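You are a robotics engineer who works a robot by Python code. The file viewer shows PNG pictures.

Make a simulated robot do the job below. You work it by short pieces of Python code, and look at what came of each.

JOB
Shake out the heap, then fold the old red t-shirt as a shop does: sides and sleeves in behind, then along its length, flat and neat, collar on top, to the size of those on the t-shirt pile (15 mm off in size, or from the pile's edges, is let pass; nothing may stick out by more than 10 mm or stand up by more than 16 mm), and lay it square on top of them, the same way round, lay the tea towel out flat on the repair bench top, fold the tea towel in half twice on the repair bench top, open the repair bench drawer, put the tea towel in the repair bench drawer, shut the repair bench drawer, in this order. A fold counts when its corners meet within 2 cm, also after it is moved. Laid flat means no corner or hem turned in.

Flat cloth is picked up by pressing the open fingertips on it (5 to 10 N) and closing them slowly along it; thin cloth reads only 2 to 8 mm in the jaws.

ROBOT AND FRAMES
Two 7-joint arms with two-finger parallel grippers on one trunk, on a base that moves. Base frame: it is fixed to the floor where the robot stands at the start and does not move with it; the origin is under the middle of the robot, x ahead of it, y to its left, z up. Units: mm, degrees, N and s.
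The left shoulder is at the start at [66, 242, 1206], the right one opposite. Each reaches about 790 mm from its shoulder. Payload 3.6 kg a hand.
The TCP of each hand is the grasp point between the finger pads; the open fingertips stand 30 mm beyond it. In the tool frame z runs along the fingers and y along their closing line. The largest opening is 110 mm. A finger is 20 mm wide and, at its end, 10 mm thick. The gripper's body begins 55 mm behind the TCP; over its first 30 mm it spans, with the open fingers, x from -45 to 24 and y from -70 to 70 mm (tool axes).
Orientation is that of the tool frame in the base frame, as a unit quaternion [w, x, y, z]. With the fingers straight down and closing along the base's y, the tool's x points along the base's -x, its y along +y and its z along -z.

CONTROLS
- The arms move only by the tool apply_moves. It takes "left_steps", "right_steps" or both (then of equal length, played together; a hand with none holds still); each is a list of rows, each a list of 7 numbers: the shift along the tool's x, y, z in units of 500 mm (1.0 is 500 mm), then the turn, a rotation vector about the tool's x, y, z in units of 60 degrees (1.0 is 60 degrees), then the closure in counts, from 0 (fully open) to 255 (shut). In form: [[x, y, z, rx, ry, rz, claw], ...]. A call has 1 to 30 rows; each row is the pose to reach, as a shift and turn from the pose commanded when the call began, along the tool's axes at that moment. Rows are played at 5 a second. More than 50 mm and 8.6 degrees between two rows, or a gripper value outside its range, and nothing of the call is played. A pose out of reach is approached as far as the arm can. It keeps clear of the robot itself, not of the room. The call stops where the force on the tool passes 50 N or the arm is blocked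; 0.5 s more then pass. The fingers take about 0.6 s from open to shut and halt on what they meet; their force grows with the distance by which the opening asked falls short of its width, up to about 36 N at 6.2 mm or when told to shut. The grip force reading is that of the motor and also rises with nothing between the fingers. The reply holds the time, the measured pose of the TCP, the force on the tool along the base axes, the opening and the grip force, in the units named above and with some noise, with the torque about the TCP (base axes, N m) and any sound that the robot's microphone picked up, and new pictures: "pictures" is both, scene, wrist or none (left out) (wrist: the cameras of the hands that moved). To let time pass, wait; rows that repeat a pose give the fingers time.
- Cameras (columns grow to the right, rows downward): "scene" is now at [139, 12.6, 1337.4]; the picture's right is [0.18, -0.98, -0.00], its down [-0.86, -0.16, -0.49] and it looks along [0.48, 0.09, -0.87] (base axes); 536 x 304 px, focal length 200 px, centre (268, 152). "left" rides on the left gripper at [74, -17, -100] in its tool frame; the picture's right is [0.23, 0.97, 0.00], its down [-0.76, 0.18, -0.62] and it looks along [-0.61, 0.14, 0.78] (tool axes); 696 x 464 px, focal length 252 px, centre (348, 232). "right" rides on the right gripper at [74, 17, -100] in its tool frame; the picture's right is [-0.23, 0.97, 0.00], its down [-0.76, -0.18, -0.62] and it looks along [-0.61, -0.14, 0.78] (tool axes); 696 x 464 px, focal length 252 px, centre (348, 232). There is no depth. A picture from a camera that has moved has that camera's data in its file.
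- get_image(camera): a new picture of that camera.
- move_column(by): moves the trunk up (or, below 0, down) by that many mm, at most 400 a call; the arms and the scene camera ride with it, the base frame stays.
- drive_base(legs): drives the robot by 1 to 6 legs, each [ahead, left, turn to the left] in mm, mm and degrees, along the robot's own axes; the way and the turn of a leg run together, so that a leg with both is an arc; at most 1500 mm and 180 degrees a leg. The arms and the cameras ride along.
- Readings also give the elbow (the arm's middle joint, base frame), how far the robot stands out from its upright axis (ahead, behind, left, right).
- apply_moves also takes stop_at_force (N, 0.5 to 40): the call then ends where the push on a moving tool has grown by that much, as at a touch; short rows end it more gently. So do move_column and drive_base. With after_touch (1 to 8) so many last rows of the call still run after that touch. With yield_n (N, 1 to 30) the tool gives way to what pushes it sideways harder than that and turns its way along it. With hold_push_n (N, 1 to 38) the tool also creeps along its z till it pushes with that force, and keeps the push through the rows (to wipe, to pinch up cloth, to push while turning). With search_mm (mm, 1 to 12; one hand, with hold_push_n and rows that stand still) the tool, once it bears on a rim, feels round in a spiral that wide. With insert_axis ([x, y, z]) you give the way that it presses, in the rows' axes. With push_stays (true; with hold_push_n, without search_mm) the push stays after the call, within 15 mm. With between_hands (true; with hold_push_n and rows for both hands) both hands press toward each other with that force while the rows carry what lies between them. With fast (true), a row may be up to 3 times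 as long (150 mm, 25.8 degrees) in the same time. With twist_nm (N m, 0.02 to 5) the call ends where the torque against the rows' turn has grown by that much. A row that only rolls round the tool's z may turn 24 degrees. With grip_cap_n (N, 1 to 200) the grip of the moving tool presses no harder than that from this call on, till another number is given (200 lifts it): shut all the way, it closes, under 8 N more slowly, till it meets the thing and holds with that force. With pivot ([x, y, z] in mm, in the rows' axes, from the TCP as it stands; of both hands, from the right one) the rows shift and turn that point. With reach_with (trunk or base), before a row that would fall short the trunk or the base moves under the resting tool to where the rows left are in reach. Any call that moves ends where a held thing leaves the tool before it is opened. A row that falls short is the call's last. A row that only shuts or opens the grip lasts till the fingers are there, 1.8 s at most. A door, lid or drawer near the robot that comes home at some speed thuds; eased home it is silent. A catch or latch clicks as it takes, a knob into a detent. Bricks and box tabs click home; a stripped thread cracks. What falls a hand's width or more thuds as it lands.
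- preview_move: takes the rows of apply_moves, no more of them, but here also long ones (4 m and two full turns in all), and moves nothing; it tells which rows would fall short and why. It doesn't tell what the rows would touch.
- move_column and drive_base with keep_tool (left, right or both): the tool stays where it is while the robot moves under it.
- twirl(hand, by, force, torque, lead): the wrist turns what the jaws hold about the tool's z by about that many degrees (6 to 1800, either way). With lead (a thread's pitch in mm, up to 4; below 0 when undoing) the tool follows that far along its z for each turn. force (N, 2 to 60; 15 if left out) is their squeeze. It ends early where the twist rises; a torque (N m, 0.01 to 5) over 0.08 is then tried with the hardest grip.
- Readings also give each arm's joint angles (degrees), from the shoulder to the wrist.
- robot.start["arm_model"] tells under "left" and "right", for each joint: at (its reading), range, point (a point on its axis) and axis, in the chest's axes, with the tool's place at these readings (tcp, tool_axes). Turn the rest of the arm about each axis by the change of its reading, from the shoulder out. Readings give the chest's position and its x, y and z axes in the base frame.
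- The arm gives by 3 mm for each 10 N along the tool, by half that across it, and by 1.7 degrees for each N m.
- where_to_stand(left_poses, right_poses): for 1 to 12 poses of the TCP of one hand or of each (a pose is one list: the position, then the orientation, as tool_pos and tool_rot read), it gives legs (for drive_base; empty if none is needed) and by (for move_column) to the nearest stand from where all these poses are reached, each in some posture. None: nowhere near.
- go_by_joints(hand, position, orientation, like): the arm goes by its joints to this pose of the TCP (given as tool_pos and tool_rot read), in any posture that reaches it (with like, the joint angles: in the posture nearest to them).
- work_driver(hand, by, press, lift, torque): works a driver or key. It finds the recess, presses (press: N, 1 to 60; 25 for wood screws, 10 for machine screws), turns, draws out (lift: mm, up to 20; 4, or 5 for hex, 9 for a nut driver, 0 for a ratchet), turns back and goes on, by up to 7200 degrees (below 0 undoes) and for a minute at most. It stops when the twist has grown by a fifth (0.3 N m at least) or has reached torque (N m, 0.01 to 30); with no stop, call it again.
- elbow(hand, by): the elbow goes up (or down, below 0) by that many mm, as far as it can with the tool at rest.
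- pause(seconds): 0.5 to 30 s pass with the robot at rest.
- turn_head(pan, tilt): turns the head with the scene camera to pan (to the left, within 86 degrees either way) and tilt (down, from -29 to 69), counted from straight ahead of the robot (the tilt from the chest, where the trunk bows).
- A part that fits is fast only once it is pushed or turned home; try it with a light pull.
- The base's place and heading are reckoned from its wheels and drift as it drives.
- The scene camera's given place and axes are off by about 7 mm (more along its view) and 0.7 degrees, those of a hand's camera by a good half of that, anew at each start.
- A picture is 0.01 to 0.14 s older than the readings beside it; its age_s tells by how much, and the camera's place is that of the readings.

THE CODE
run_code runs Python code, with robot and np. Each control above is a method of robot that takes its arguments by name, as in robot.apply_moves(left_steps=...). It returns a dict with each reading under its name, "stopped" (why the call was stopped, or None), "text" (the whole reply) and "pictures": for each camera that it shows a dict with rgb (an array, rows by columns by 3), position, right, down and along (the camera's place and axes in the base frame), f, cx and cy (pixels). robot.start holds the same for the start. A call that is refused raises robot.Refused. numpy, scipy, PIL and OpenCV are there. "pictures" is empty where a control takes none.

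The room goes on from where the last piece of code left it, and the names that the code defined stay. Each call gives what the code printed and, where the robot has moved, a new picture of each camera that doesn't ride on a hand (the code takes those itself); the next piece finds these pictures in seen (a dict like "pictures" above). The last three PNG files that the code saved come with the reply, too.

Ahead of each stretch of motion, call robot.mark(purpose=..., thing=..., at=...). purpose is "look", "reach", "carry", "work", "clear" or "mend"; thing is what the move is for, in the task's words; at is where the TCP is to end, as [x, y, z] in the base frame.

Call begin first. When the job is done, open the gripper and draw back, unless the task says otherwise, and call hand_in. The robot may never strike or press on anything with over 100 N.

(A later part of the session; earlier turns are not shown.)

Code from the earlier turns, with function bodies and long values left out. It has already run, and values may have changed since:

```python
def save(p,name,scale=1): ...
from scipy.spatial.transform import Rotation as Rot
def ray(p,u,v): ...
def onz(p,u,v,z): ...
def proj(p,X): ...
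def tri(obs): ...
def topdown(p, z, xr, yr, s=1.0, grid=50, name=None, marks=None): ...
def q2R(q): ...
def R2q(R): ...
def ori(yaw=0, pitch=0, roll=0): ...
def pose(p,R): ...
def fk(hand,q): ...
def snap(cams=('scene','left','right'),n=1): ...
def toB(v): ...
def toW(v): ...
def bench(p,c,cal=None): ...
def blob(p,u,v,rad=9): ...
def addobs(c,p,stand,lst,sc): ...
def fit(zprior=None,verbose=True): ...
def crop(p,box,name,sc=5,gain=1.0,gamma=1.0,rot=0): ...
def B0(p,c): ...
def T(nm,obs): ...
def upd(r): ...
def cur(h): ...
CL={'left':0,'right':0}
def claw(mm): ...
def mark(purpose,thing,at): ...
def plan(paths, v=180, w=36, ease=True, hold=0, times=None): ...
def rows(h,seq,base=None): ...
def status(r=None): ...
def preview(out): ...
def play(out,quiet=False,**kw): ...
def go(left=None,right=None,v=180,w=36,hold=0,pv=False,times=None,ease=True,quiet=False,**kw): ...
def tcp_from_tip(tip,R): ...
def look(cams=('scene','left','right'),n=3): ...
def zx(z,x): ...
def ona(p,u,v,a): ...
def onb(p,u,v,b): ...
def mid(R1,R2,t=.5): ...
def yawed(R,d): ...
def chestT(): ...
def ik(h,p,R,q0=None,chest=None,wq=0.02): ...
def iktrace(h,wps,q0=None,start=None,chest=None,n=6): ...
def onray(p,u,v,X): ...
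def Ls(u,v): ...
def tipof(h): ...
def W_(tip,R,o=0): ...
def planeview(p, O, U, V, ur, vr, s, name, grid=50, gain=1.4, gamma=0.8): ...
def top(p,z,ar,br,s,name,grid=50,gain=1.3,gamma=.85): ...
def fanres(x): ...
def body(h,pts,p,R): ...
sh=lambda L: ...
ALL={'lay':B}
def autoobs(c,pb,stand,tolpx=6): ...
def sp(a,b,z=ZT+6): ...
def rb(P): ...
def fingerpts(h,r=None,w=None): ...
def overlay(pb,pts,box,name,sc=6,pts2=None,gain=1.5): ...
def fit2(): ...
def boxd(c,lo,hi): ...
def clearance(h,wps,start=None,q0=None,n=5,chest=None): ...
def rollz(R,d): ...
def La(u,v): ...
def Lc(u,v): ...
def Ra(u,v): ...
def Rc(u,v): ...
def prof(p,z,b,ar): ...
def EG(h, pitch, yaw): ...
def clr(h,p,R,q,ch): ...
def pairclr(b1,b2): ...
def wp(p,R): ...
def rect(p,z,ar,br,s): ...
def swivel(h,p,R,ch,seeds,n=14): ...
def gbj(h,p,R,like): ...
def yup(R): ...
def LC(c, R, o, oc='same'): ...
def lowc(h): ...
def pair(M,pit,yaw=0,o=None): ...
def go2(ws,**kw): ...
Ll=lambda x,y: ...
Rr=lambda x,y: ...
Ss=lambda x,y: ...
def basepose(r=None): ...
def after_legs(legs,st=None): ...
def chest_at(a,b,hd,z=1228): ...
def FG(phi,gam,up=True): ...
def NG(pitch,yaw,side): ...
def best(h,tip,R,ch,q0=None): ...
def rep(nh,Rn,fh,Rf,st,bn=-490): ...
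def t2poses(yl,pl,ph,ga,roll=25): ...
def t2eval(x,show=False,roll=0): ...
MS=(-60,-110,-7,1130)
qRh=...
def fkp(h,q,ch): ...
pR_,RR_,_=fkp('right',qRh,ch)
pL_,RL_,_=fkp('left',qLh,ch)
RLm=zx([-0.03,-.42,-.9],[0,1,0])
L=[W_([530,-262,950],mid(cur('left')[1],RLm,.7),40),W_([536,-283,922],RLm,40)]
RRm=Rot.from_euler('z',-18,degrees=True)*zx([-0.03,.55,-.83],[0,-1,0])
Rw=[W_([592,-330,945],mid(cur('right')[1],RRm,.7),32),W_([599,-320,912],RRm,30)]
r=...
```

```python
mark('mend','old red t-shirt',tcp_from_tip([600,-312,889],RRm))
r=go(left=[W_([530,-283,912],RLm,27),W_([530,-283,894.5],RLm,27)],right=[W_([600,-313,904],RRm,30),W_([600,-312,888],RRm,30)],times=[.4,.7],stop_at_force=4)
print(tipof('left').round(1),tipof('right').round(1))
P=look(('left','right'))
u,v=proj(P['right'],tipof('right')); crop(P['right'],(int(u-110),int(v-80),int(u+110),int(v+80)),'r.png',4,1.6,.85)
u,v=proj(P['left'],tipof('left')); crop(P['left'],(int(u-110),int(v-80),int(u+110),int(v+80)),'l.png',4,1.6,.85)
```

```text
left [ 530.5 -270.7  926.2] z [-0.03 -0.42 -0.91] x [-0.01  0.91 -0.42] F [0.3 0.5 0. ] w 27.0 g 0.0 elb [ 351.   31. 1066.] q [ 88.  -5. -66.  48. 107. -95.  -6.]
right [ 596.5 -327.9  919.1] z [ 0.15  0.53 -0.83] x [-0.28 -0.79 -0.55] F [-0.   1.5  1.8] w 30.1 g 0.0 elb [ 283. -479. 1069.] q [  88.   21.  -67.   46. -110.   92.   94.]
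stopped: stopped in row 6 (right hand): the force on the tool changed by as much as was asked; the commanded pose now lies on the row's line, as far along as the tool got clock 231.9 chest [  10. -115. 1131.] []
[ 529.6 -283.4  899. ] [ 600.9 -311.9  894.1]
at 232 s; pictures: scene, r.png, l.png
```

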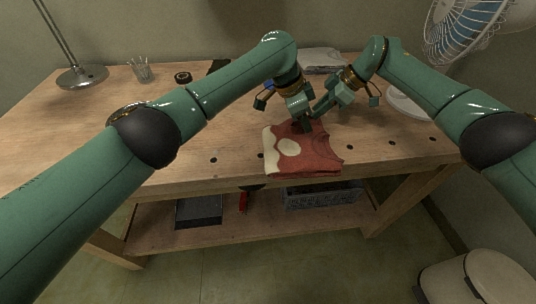

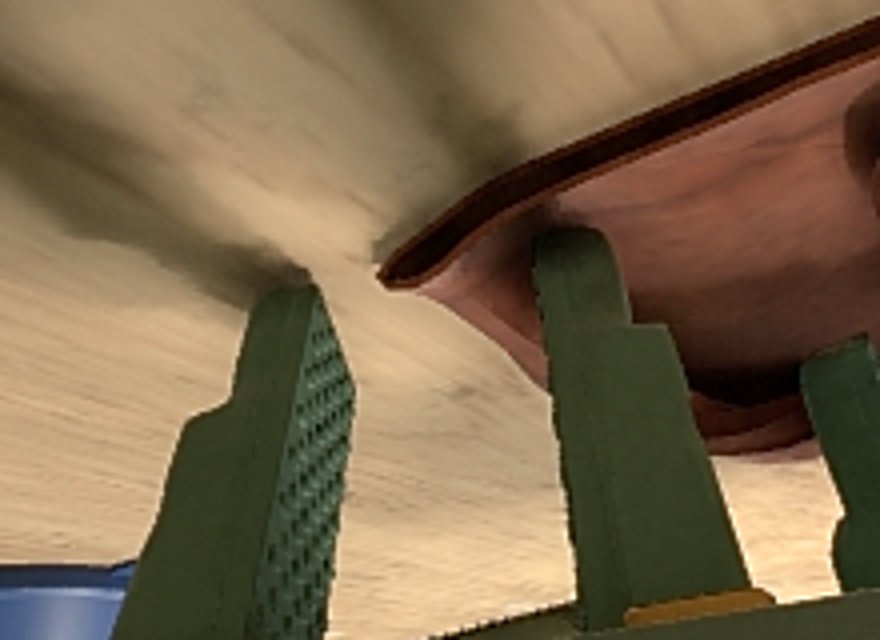

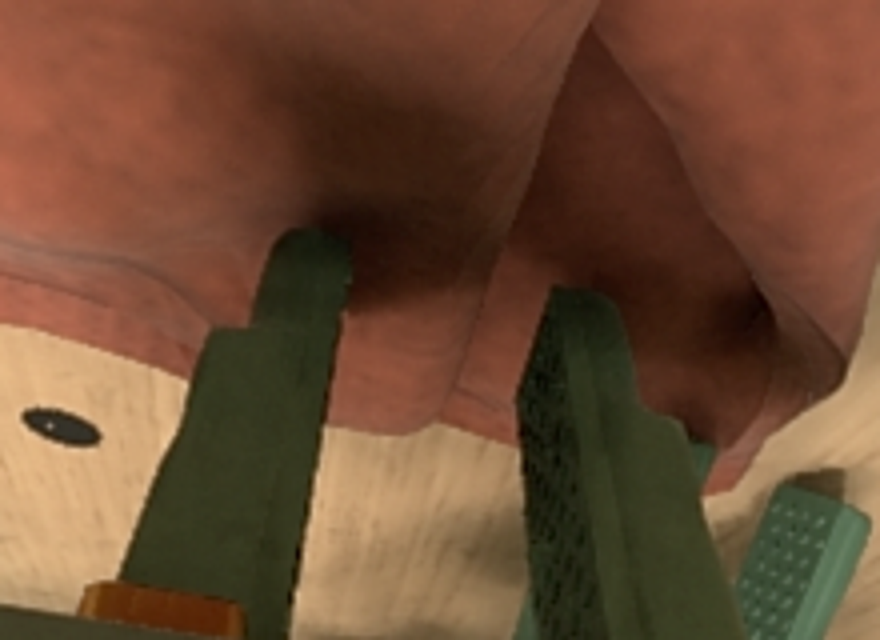

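```python
mark('mend','old red t-shirt',cur('left')[0])
w_=W_([530,-283,894],RLm)
r=play({'left':[(w_[0],RLm,CL['left'])]*2+[(w_[0],RLm,255)]*2})
p_,R_=cur('right')
r=play({'right':[(p_,R_,CL['right'])]*2+[(p_,R_,255)]*4},hold_push_n=5)
P=look(('left','right'))
u,v=proj(P['right'],tipof('right')); crop(P['right'],(int(u-90),int(v-80),int(u+190),int(v+80)),'r.png',3.5,1.6,.85)
u,v=proj(P['left'],tipof('left')); crop(P['left'],(int(u-110),int(v-80),int(u+110),int(v+80)),'l.png',4,1.6,.85)
```

```text
left [ 529.9 -270.7  920.7] z [-0.03 -0.42 -0.91] x [-0.02  0.91 -0.42] F [0.3 0.8 0.6] w 1.8 g 36.3 elb [ 351.   31. 1064.] q [ 88.  -6. -66.  48. 106. -95.  -6.]
right [ 596.5 -328.   919.1] z [ 0.15  0.53 -0.83] x [-0.28 -0.79 -0.55] F [-0.3  1.5  1.5] w 30.1 g 0.1 elb [ 283. -479. 1069.] q [  88.   21.  -67.   46. -110.   92.   94.]
stopped: None clock 233.6 chest [  10. -115. 1131.] []
left [ 529.4 -270.5  920.9] z [-0.03 -0.42 -0.91] x [-0.02  0.91 -0.42] F [0.5 0.5 0.4] w 1.8 g 36.2 elb [ 351.   31. 1064.] q [ 88.  -6. -66.  48. 106. -95.  -6.]
right [ 596.2 -325.8  919.1] z [ 0.14  0.54 -0.83] x [-0.27 -0.79 -0.55] F [-1.4  0.6  6.8] w 2.2 g 36.4 elb [ 284. -476. 1069.] q [  88.   21.  -67.   46. -109.   92.   93.]
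stopped: None clock 235.2 chest [   9. -115. 1131.] []
at 235 s; pictures: scene, r.png, l.png
```

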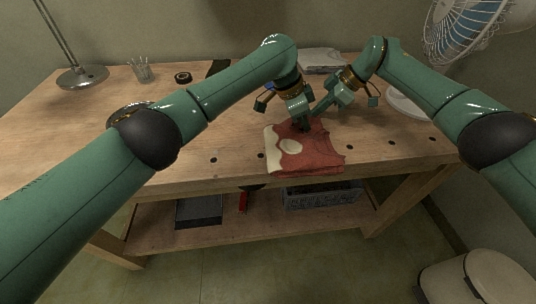

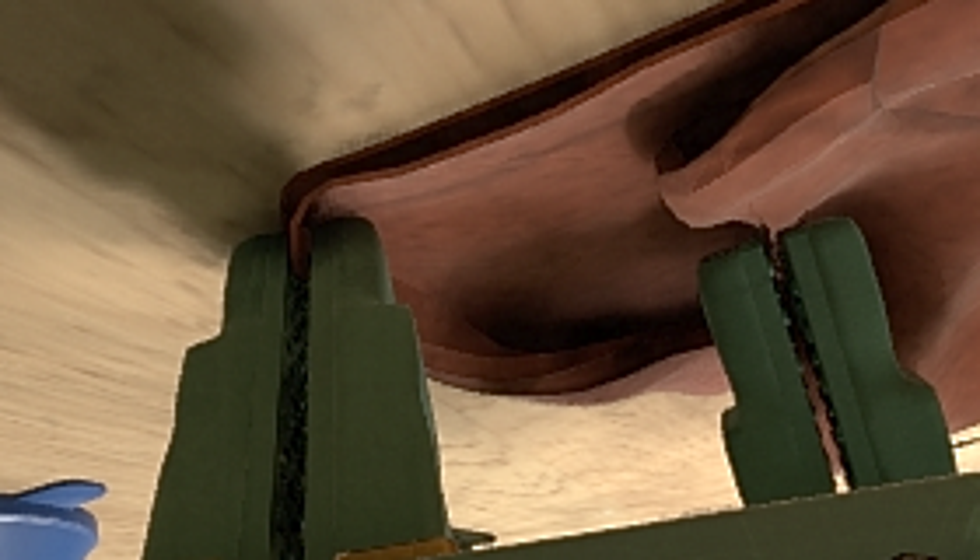

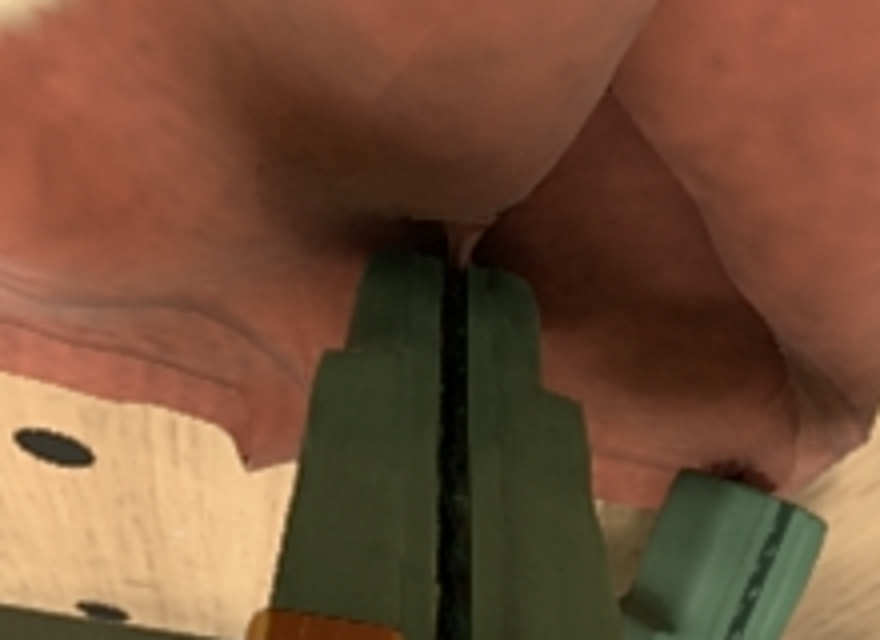

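```python
mark('mend','old red t-shirt',tcp_from_tip([503,-271,950],RLm))
r=go(left=[W_([524,-280,922],RLm,None),W_([505,-271,950],RLm,None)],right=[W_([598,-311,903],RRm,None),W_([588,-313,915],RRm,None)],times=[.5,.6])
P=look(); ALL['m2']=P
u,v=proj(P['right'],np.array([520,-310,910.])); crop(P['right'],(int(u-190),max(0,int(v-110)),int(u+150),int(v+110)),'r.png',3,1.6,.85)
top(P['scene'],897,(340,640),(-400,-100),3,'s.png',grid=20)
top(P['left'],890,(440,660),(-380,-160),4,'l.png',grid=20)
```

```text
left [ 506.9 -258.2  977. ] z [-0.03 -0.42 -0.91] x [-0.02  0.91 -0.42] F [-0.2  0.4 -0.2] w 1.8 g 36.7 elb [ 362.   58. 1082.] q [  91.   -0.  -65.   61.  113. -102.    6.]
right [ 584.1 -329.2  937. ] z [ 0.15  0.53 -0.83] x [-0.28 -0.78 -0.55] F [-0.4  1.4 -0.3] w 2.2 g 35.8 elb [ 274. -498. 1072.] q [  89.   25.  -67.   54. -110.   93.   99.]
stopped: None clock 237.0 chest [  11. -115. 1131.] []
at 237 s; pictures: scene, r.png, s.png, l.png
```

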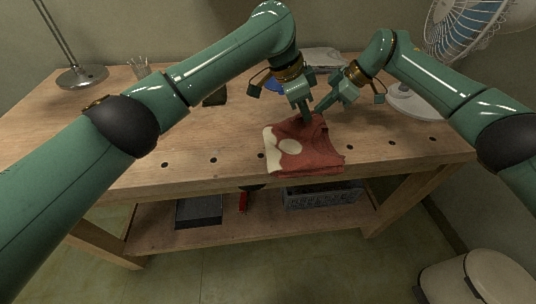

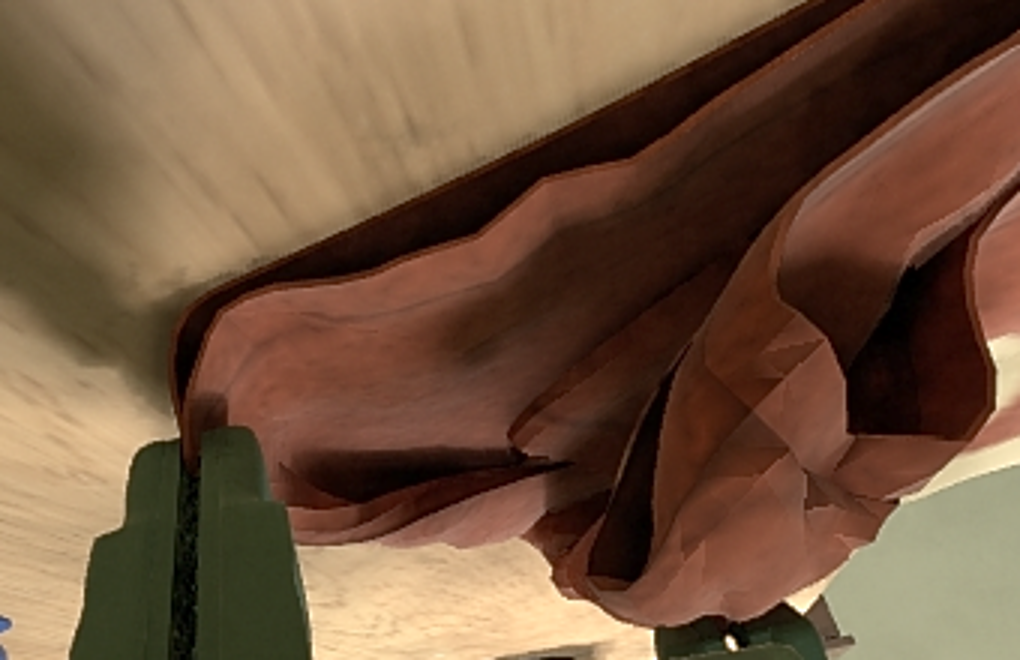

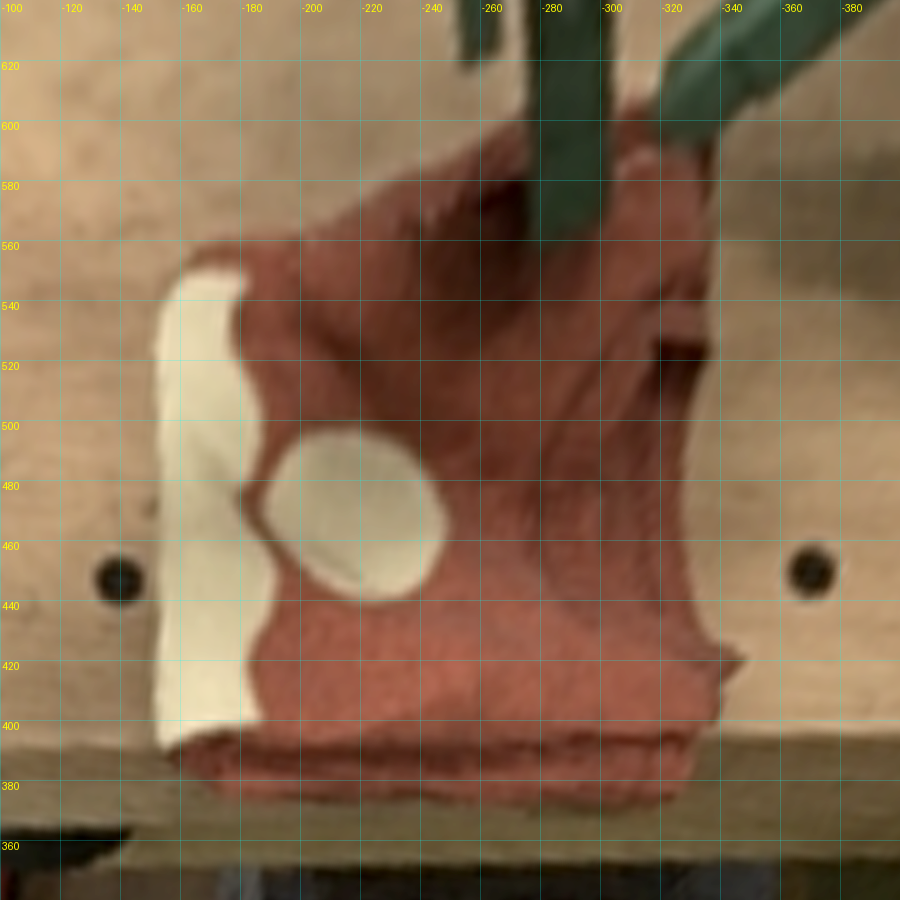

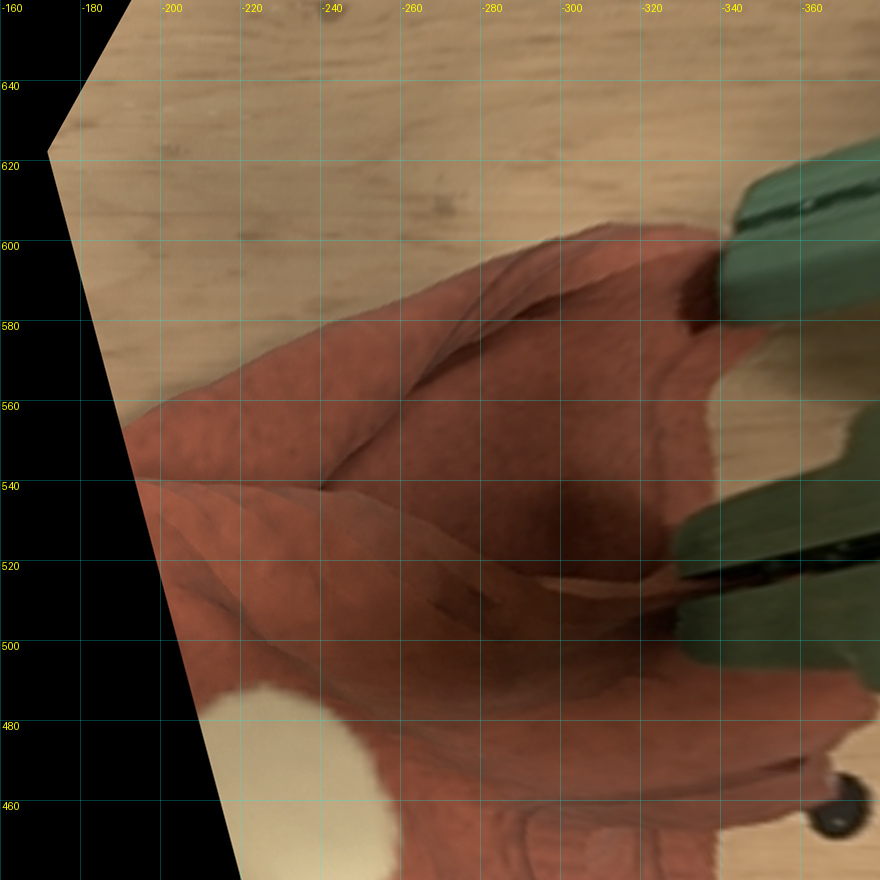

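```python
Rw=[W_([562,-317,926],RRm,None),W_([530,-320,921],RRm,None),W_([503,-320,904],RRm,None)]
L=[W_([497,-268,955],RLm,None),W_([490,-265,957],RLm,None),W_([488,-264,958],RLm,None)]
r=go(left=L,right=Rw,pv=True); print(r['text'])
if 'every row is in reach' in r['text']:
    mark('mend','old red t-shirt',Rw[-1][0])
    r=go(left=L,right=Rw,v=65)
    P=look(); ALL['m3']=P
    u,v=proj(P['right'],np.array([505,-310,910.])); crop(P['right'],(int(u-190),max(0,int(v-130)),int(u+150),int(v+90)),'r.png',3,1.6,.85)
    top(P['scene'],897,(340,640),(-400,-100),3,'s.png',grid=20)
    top(P['left'],893,(440,660),(-380,-160),4,'l.png',grid=20,gain=1.6)
```

```text
rows 3
PREVIEW every row is in reach
every row is in reach
left [ 488.7 -251.6  984.7] z [-0.03 -0.43 -0.9 ] x [-0.01  0.9  -0.43] F [0.3 0.6 0. ] w 1.8 g 35.6 elb [ 364.   77. 1079.] q [  91.    3.  -66.   70.  113. -102.   11.]
right [ 499.1 -336.   929. ] z [ 0.14  0.53 -0.83] x [-0.28 -0.79 -0.55] F [-0.4  1.1  0. ] w 2.2 g 35.8 elb [ 216. -569. 1047.] q [  80.   41.  -64.   86. -111.   89.  114.]
stopped: None clock 238.9 chest [  10. -115. 1131.] []
at 239 s; pictures: scene, r.png, s.png, l.png
```

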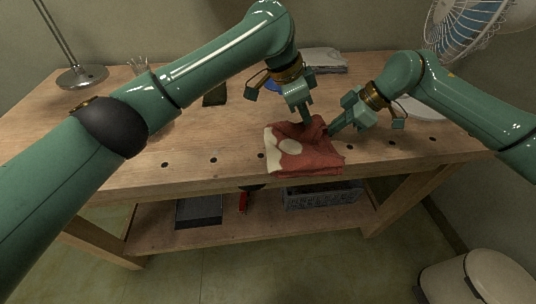

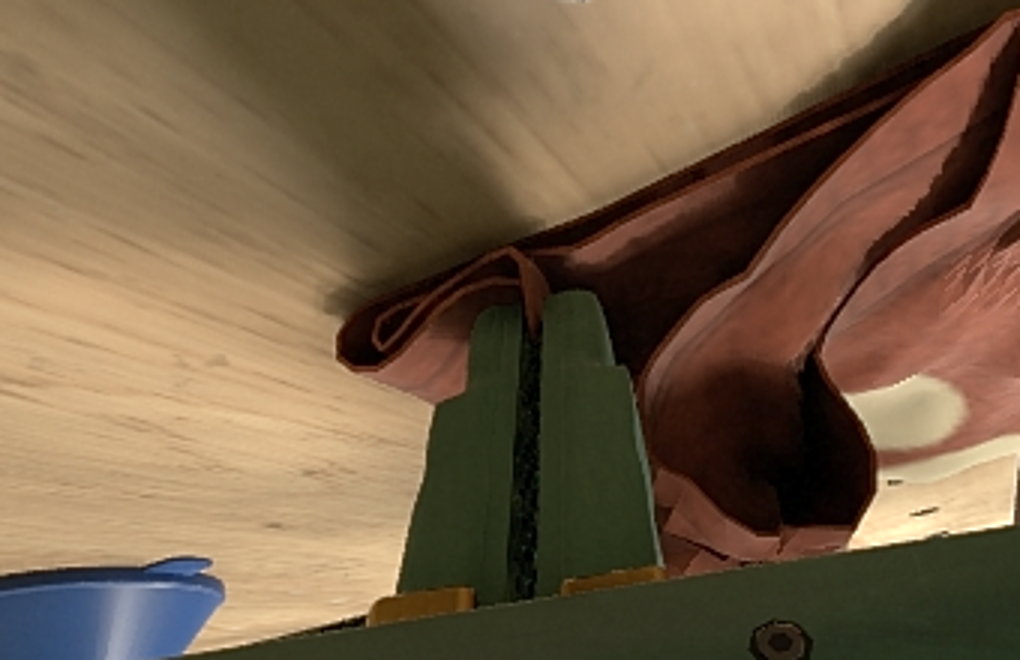

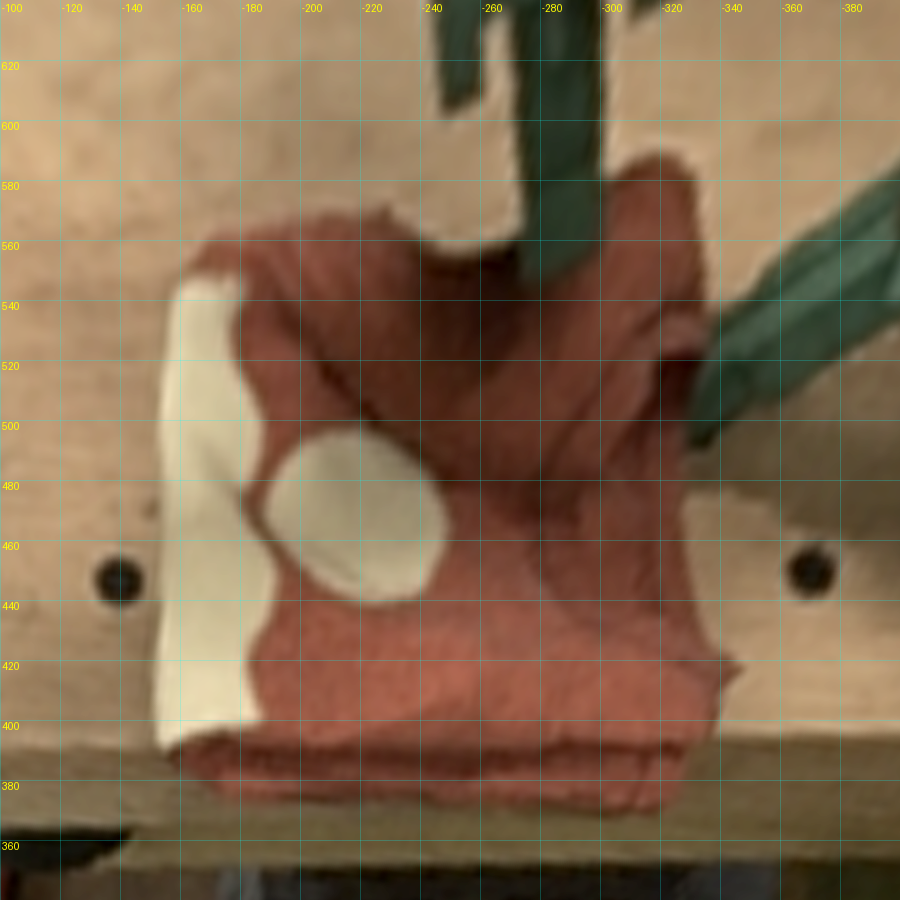

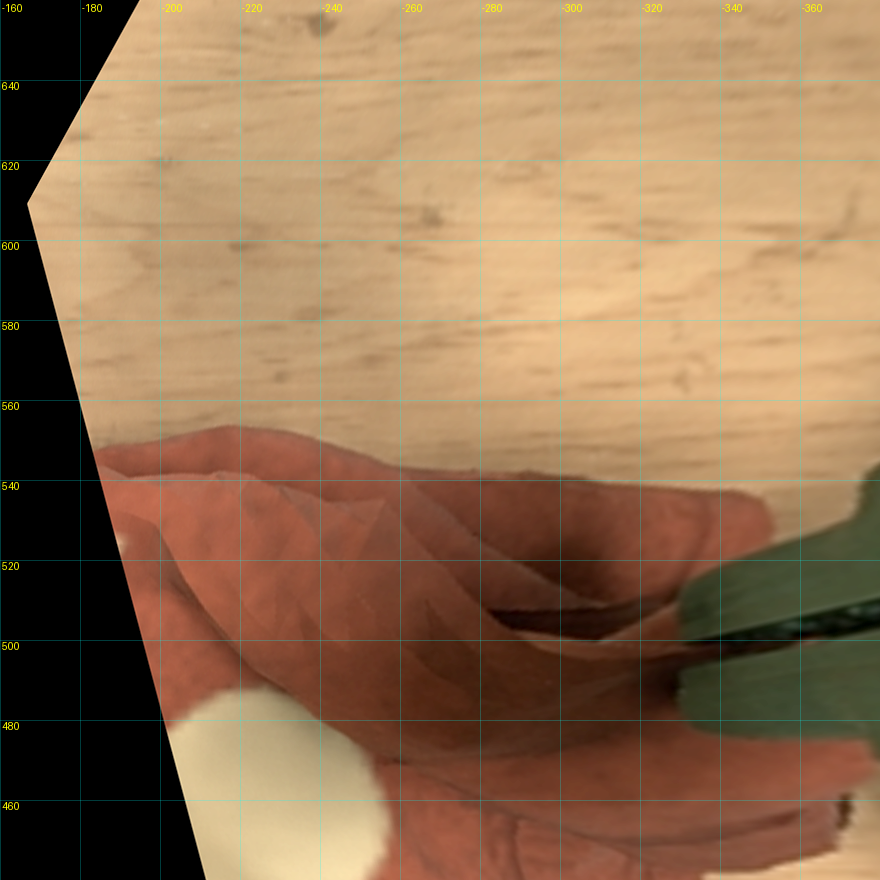

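```python
u,v=proj(P['left'],np.array([525,-250,905.])); print(u,v,P['left']['position']); crop(P['left'],(int(u-110),max(0,int(v-130)),int(u+110),int(v+90)),'l.png',4.5,1.7,.85,rot=90)
u,v=proj(P['scene'],np.array([525,-250,905.])); crop(P['scene'],(int(u-45),int(v-25),int(u+45),int(v+45)),'s.png',11,1.5,.85)
top(P['right'],893,(440,660),(-380,-160),4,'r.png',grid=20,gain=1.6)
```

```text
416.6211349978961 126.15891406258841 [ 475.23785102 -145.48380322 1043.62069401]
at 239 s; pictures: l.png, s.png, r.png
```

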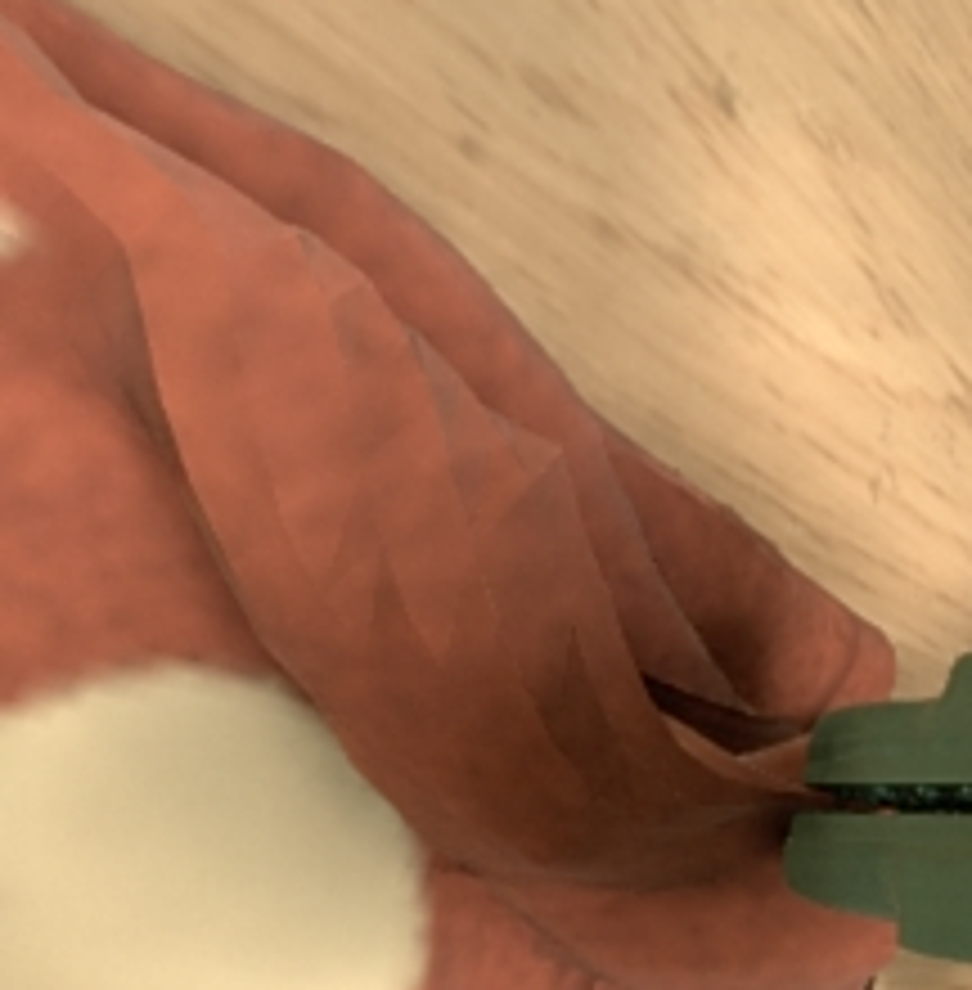

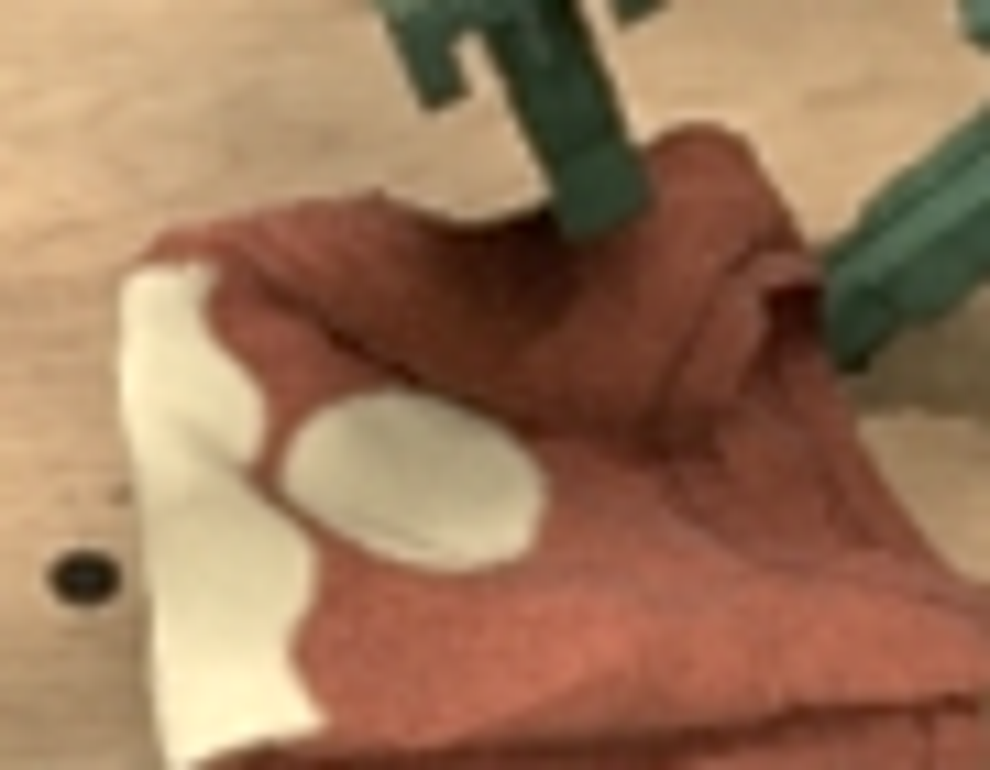

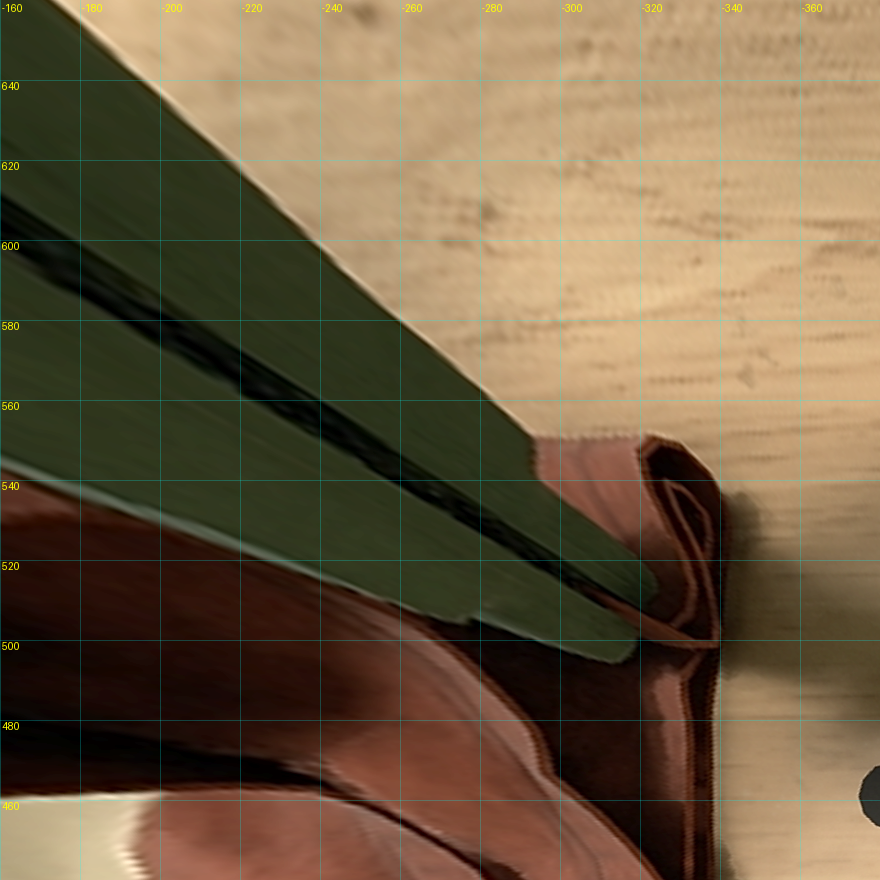

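```python
mark('mend','old red t-shirt',tcp_from_tip([497,-325,901],RRm))
r=go(right=[W_([497,-325,901],RRm,None)],times=[.5],quiet=True)
p_,R_=cur('right'); zz=R_.apply([0,0,1])
r=play({'right':[(p_,R_,claw(14))]*2},quiet=True)
r=go(right=[(p_-zz*30+[-3,-8,0],R_,14),(p_-zz*70+[10,-15,0],R_,14)],times=[.5,.4],quiet=True)
r=go(left=[W_([508,-274,948],RLm,None),W_([527,-284,922],RLm,None),W_([534,-288,903],RLm,None)],v=65)
P=look(); ALL['m4']=P
top(P['right'],897,(340,640),(-400,-100),3,'r.png',grid=20,gain=1.6)
top(P['scene'],897,(340,640),(-400,-100),3,'s.png',grid=20)
top(P['left'],897,(440,660),(-380,-160),4,'l.png',grid=20,gain=1.6)
```

```text
left [ 534.9 -274.1  930.9] z [-0.03 -0.43 -0.9 ] x [-0.01  0.9  -0.43] F [0.1 0.6 0.3] w 1.8 g 36.0 elb [ 350.   24. 1070.] q [ 89.  -7. -64.  45. 106. -96.  -7.]
right [ 493.1 -393.4  984.5] z [ 0.14  0.53 -0.83] x [-0.28 -0.79 -0.55] F [-0.4  1.3 -0.2] w 14.1 g 0.2 elb [ 201. -593. 1079.] q [  86.   47.  -63.   84. -107.   98.  106.]
stopped: None clock 248.5 chest [  10. -115. 1131.] []
at 249 s; pictures: scene, r.png, s.png, l.png
```

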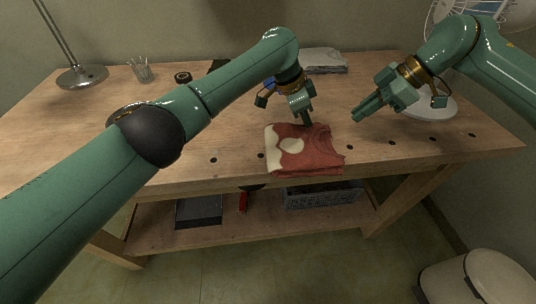

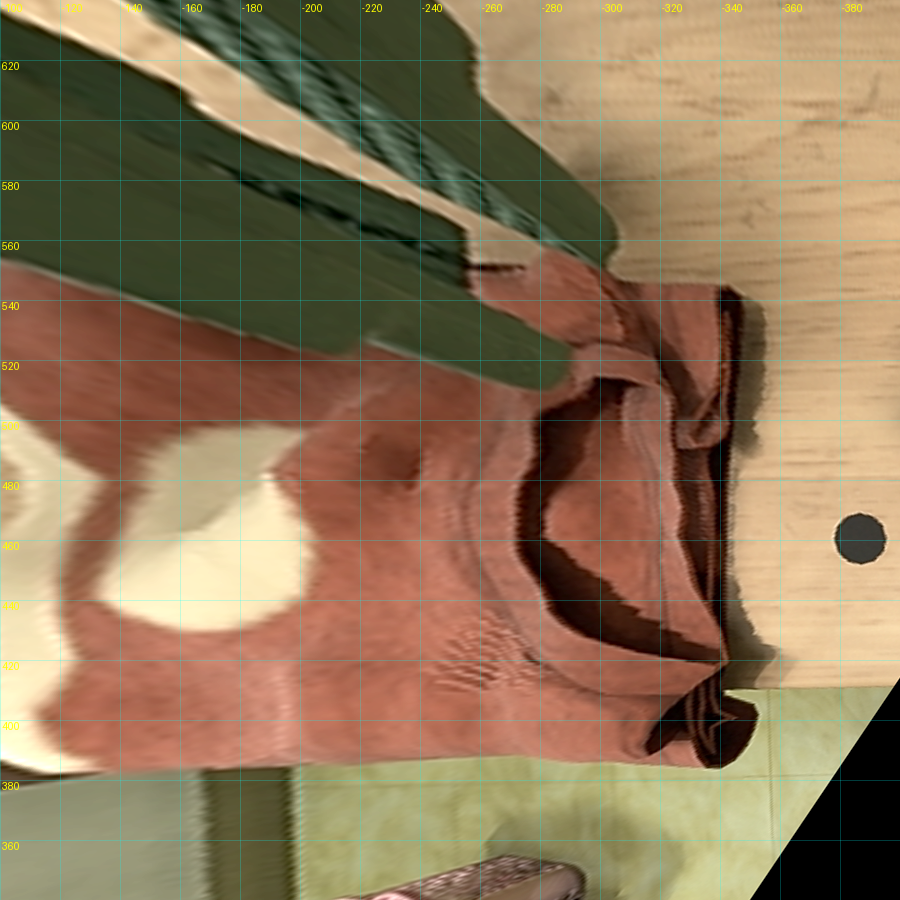

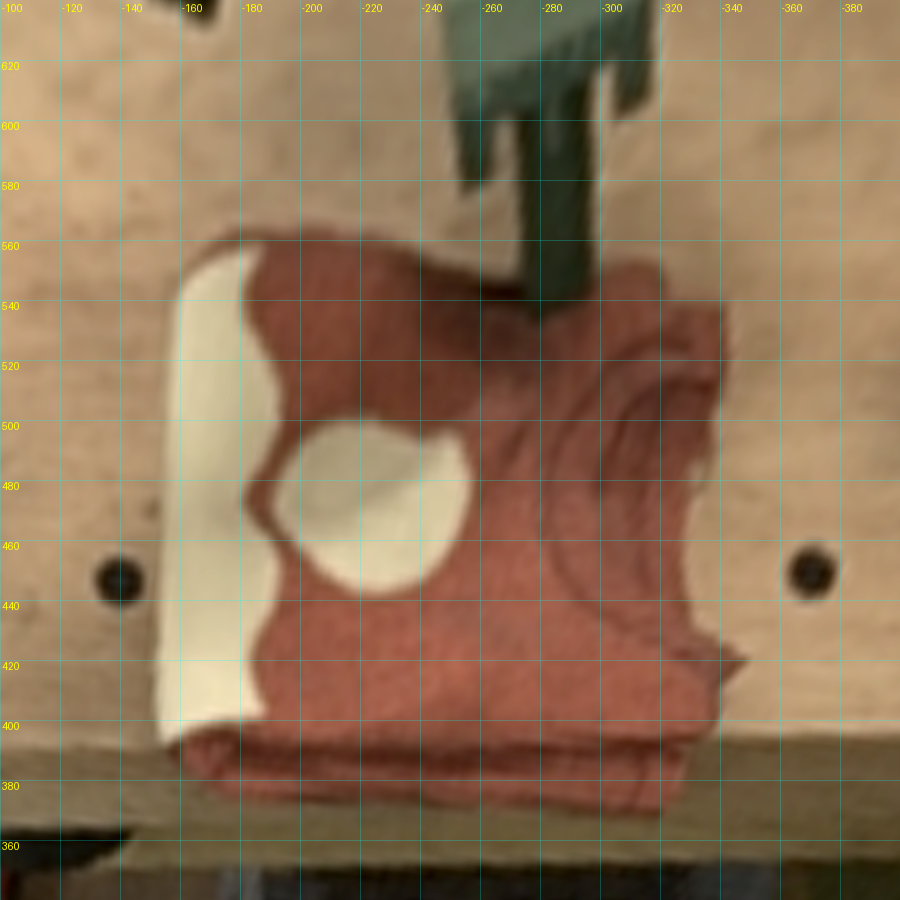

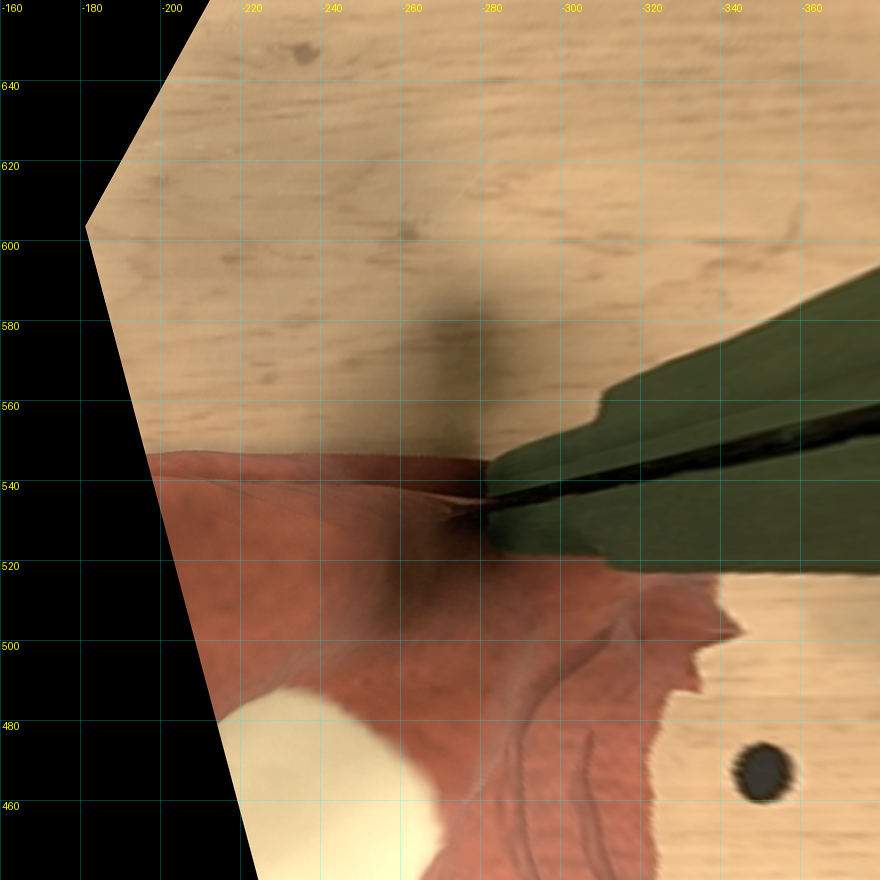

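```python
mark('mend','old red t-shirt',tcp_from_tip([536,-296,903],RLm))
r=go(left=[W_([536,-296,904],RLm,None)],times=[.4],quiet=True)
p_,R_=cur('left'); zz=R_.apply([0,0,1])
r=play({'left':[(p_,R_,claw(16))]*2},quiet=True)
mark('clear','old red t-shirt',[470,-200,1010])
r=go(left=[(p_-zz*30,R_,16),([480,-205,1010],zx([.12,-.4,-.9],[0,1,0]),30)],times=[.4,.6])
P=look(); ALL['m5']=P
top(P['right'],903,(340,640),(-400,-100),3,'r.png',grid=20,gain=1.6)
top(P['scene'],903,(340,640),(-400,-100),3,'s.png',grid=20)
top(P['left'],903,(340,640),(-400,-100),3,'l.png',grid=20,gain=1.4)
print(P['left']['position'],P['right']['position'],P['scene']['position'])
```

```text
left [ 479.5 -205.  1009.3] z [ 0.12 -0.4  -0.91] x [ 0.06  0.92 -0.4 ] F [ 0.   0.1 -0.1] w 29.7 g 0.1 elb [ 369.  132. 1090.] q [  93.   14.  -68.   88.  110. -102.   18.]
right [ 493.1 -393.6  984.2] z [ 0.14  0.53 -0.83] x [-0.28 -0.79 -0.55] F [-0.4  1.1 -0.3] w 14.1 g 0.1 elb [ 201. -593. 1079.] q [  86.   47.  -63.   84. -107.   98.  106.]
stopped: None clock 251.9 chest [  11. -115. 1131.] []
[ 456.31256844 -100.35320246 1067.82243142] [ 440.65310193 -500.4654691  1026.12219263] [ 128.87607609 -122.43383451 1279.15672838]
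at 252 s; pictures: scene, r.png, s.png, l.png
```

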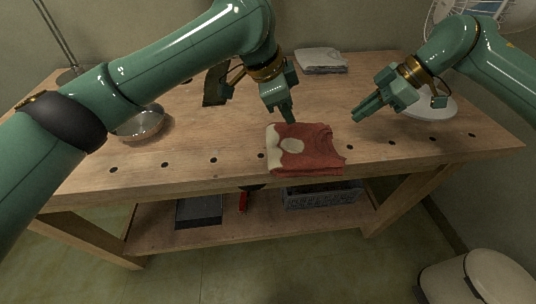

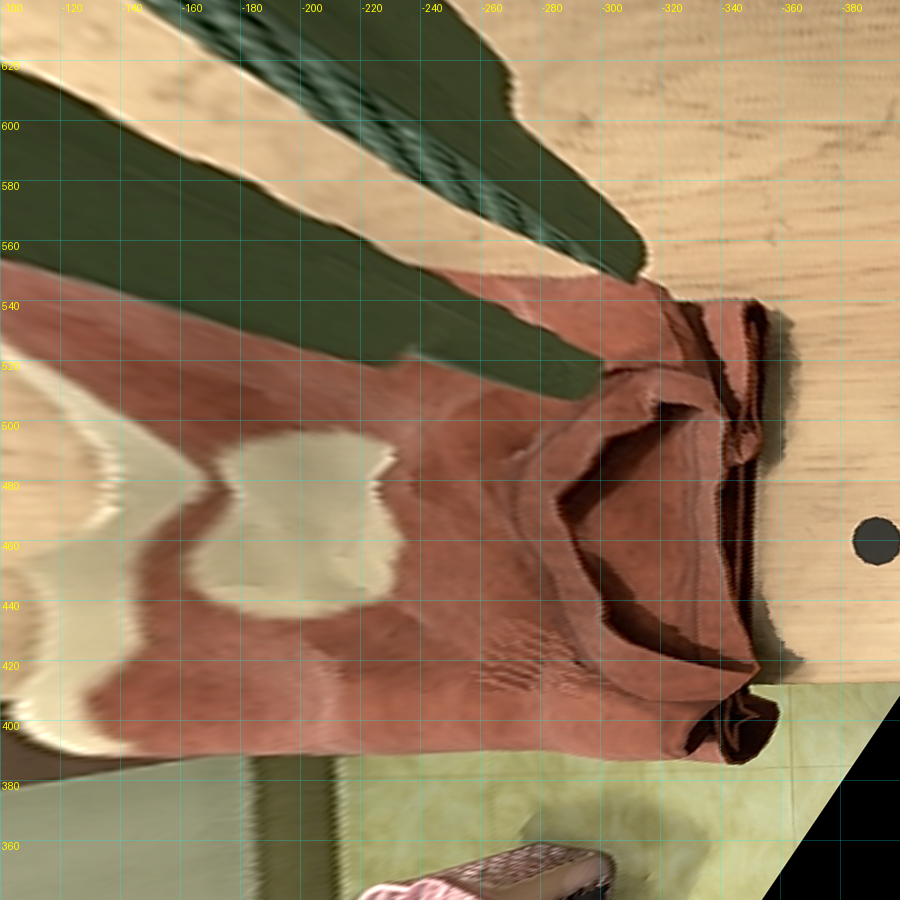

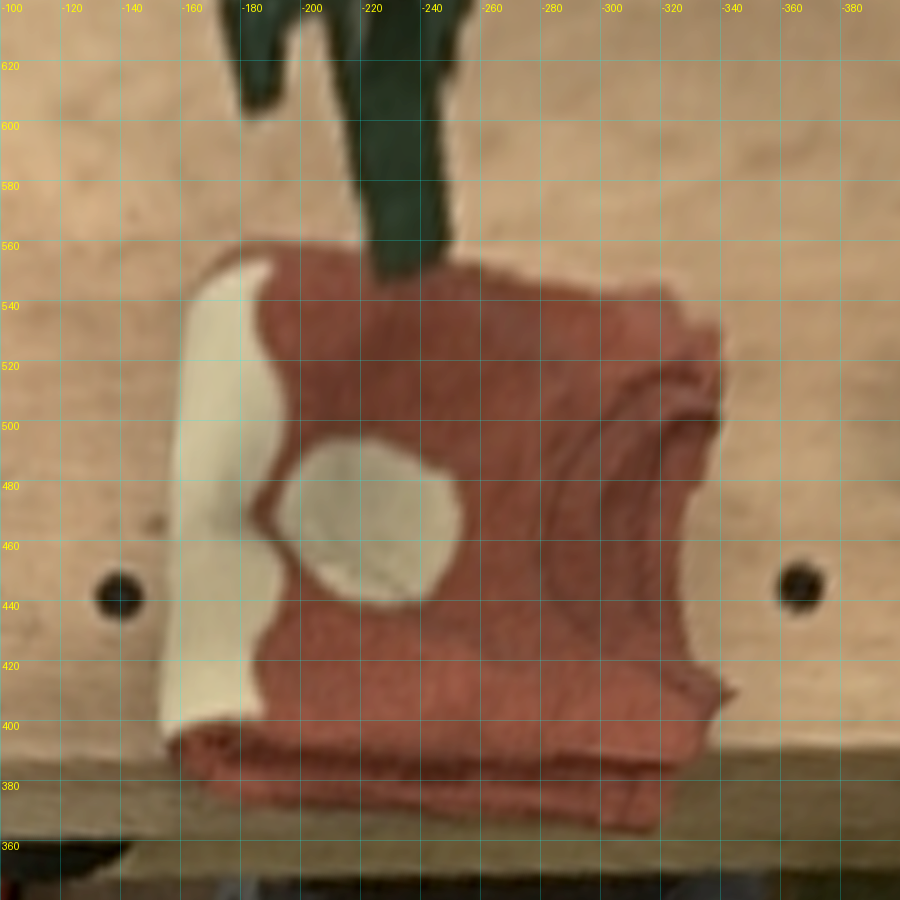

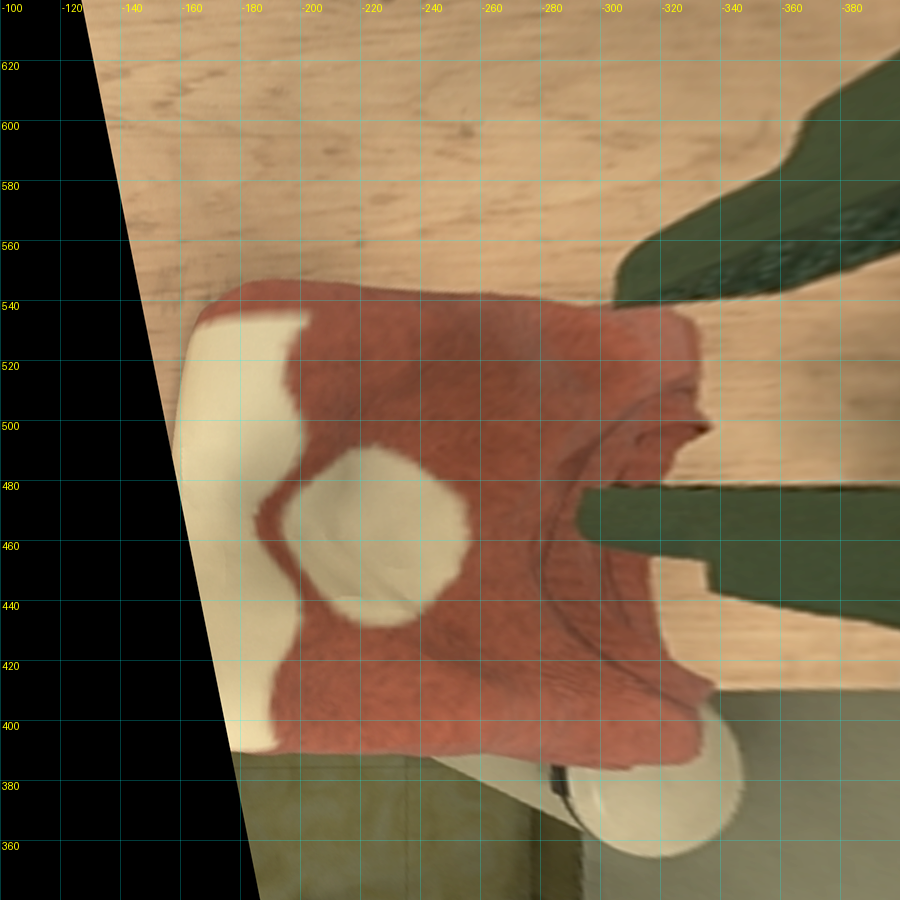

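```python
ch=chestT()
for ph,ga in[(82,48),(82,54),(73,48),(73,54)]:
    q,e,pts,m,bd=clr('right',tcp_from_tip([519,-331,895],FG(ph,ga)),FG(ph,ga),None,ch)
    ql,el,_,ml,bl_=clr('left',tcp_from_tip([405,-278,900],EG('left',22,-31)),EG('left',22,-31),[80,10,-93,119,30,-106,24],ch)
    r=go(right=[W_([510,-345,945],FG(ph,ga),36),W_([519,-331,895],FG(ph,ga),36)],pv=True)
    print(ph,ga,q.round(),round(e,1),m,'L',ql.round(),round(el),'pair',round(pairclr(bd,bl_)),r['text'][:150])
```

```text
rows 19
PREVIEW every row is in reach
82 48 [  93.   46.  -92.  114. -157.   72.   56.] 0.0 [211. 206.  36. 382.] L [  74.    7.  -96.  115.   27. -105.   28.] 0 pair 31 every row is in reach
rows 19
PREVIEW every row is in reach
82 54 [  95.   45.  -92.  110. -147.   73.   49.] 0.0 [207. 205.  45. 366.] L [  74.    7.  -96.  115.   27. -105.   28.] 0 pair 41 every row is in reach
rows 18
PREVIEW every row is in reach
73 48 [  87.   50.  -86.  113. -151.   63.   57.] 0.0 [191. 207.  24. 391.] L [  74.    7.  -96.  115.   27. -105.   28.] 0 pair 38 every row is in reach
rows 18
PREVIEW every row is in reach
73 54 [  89.   49.  -85.  109. -141.   65.   49.] 0.0 [185. 206.  33. 376.] L [  74.    7.  -96.  115.   27. -105.   28.] 0 pair 49 every row is in reach
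at 252 s; pictures: scene
```

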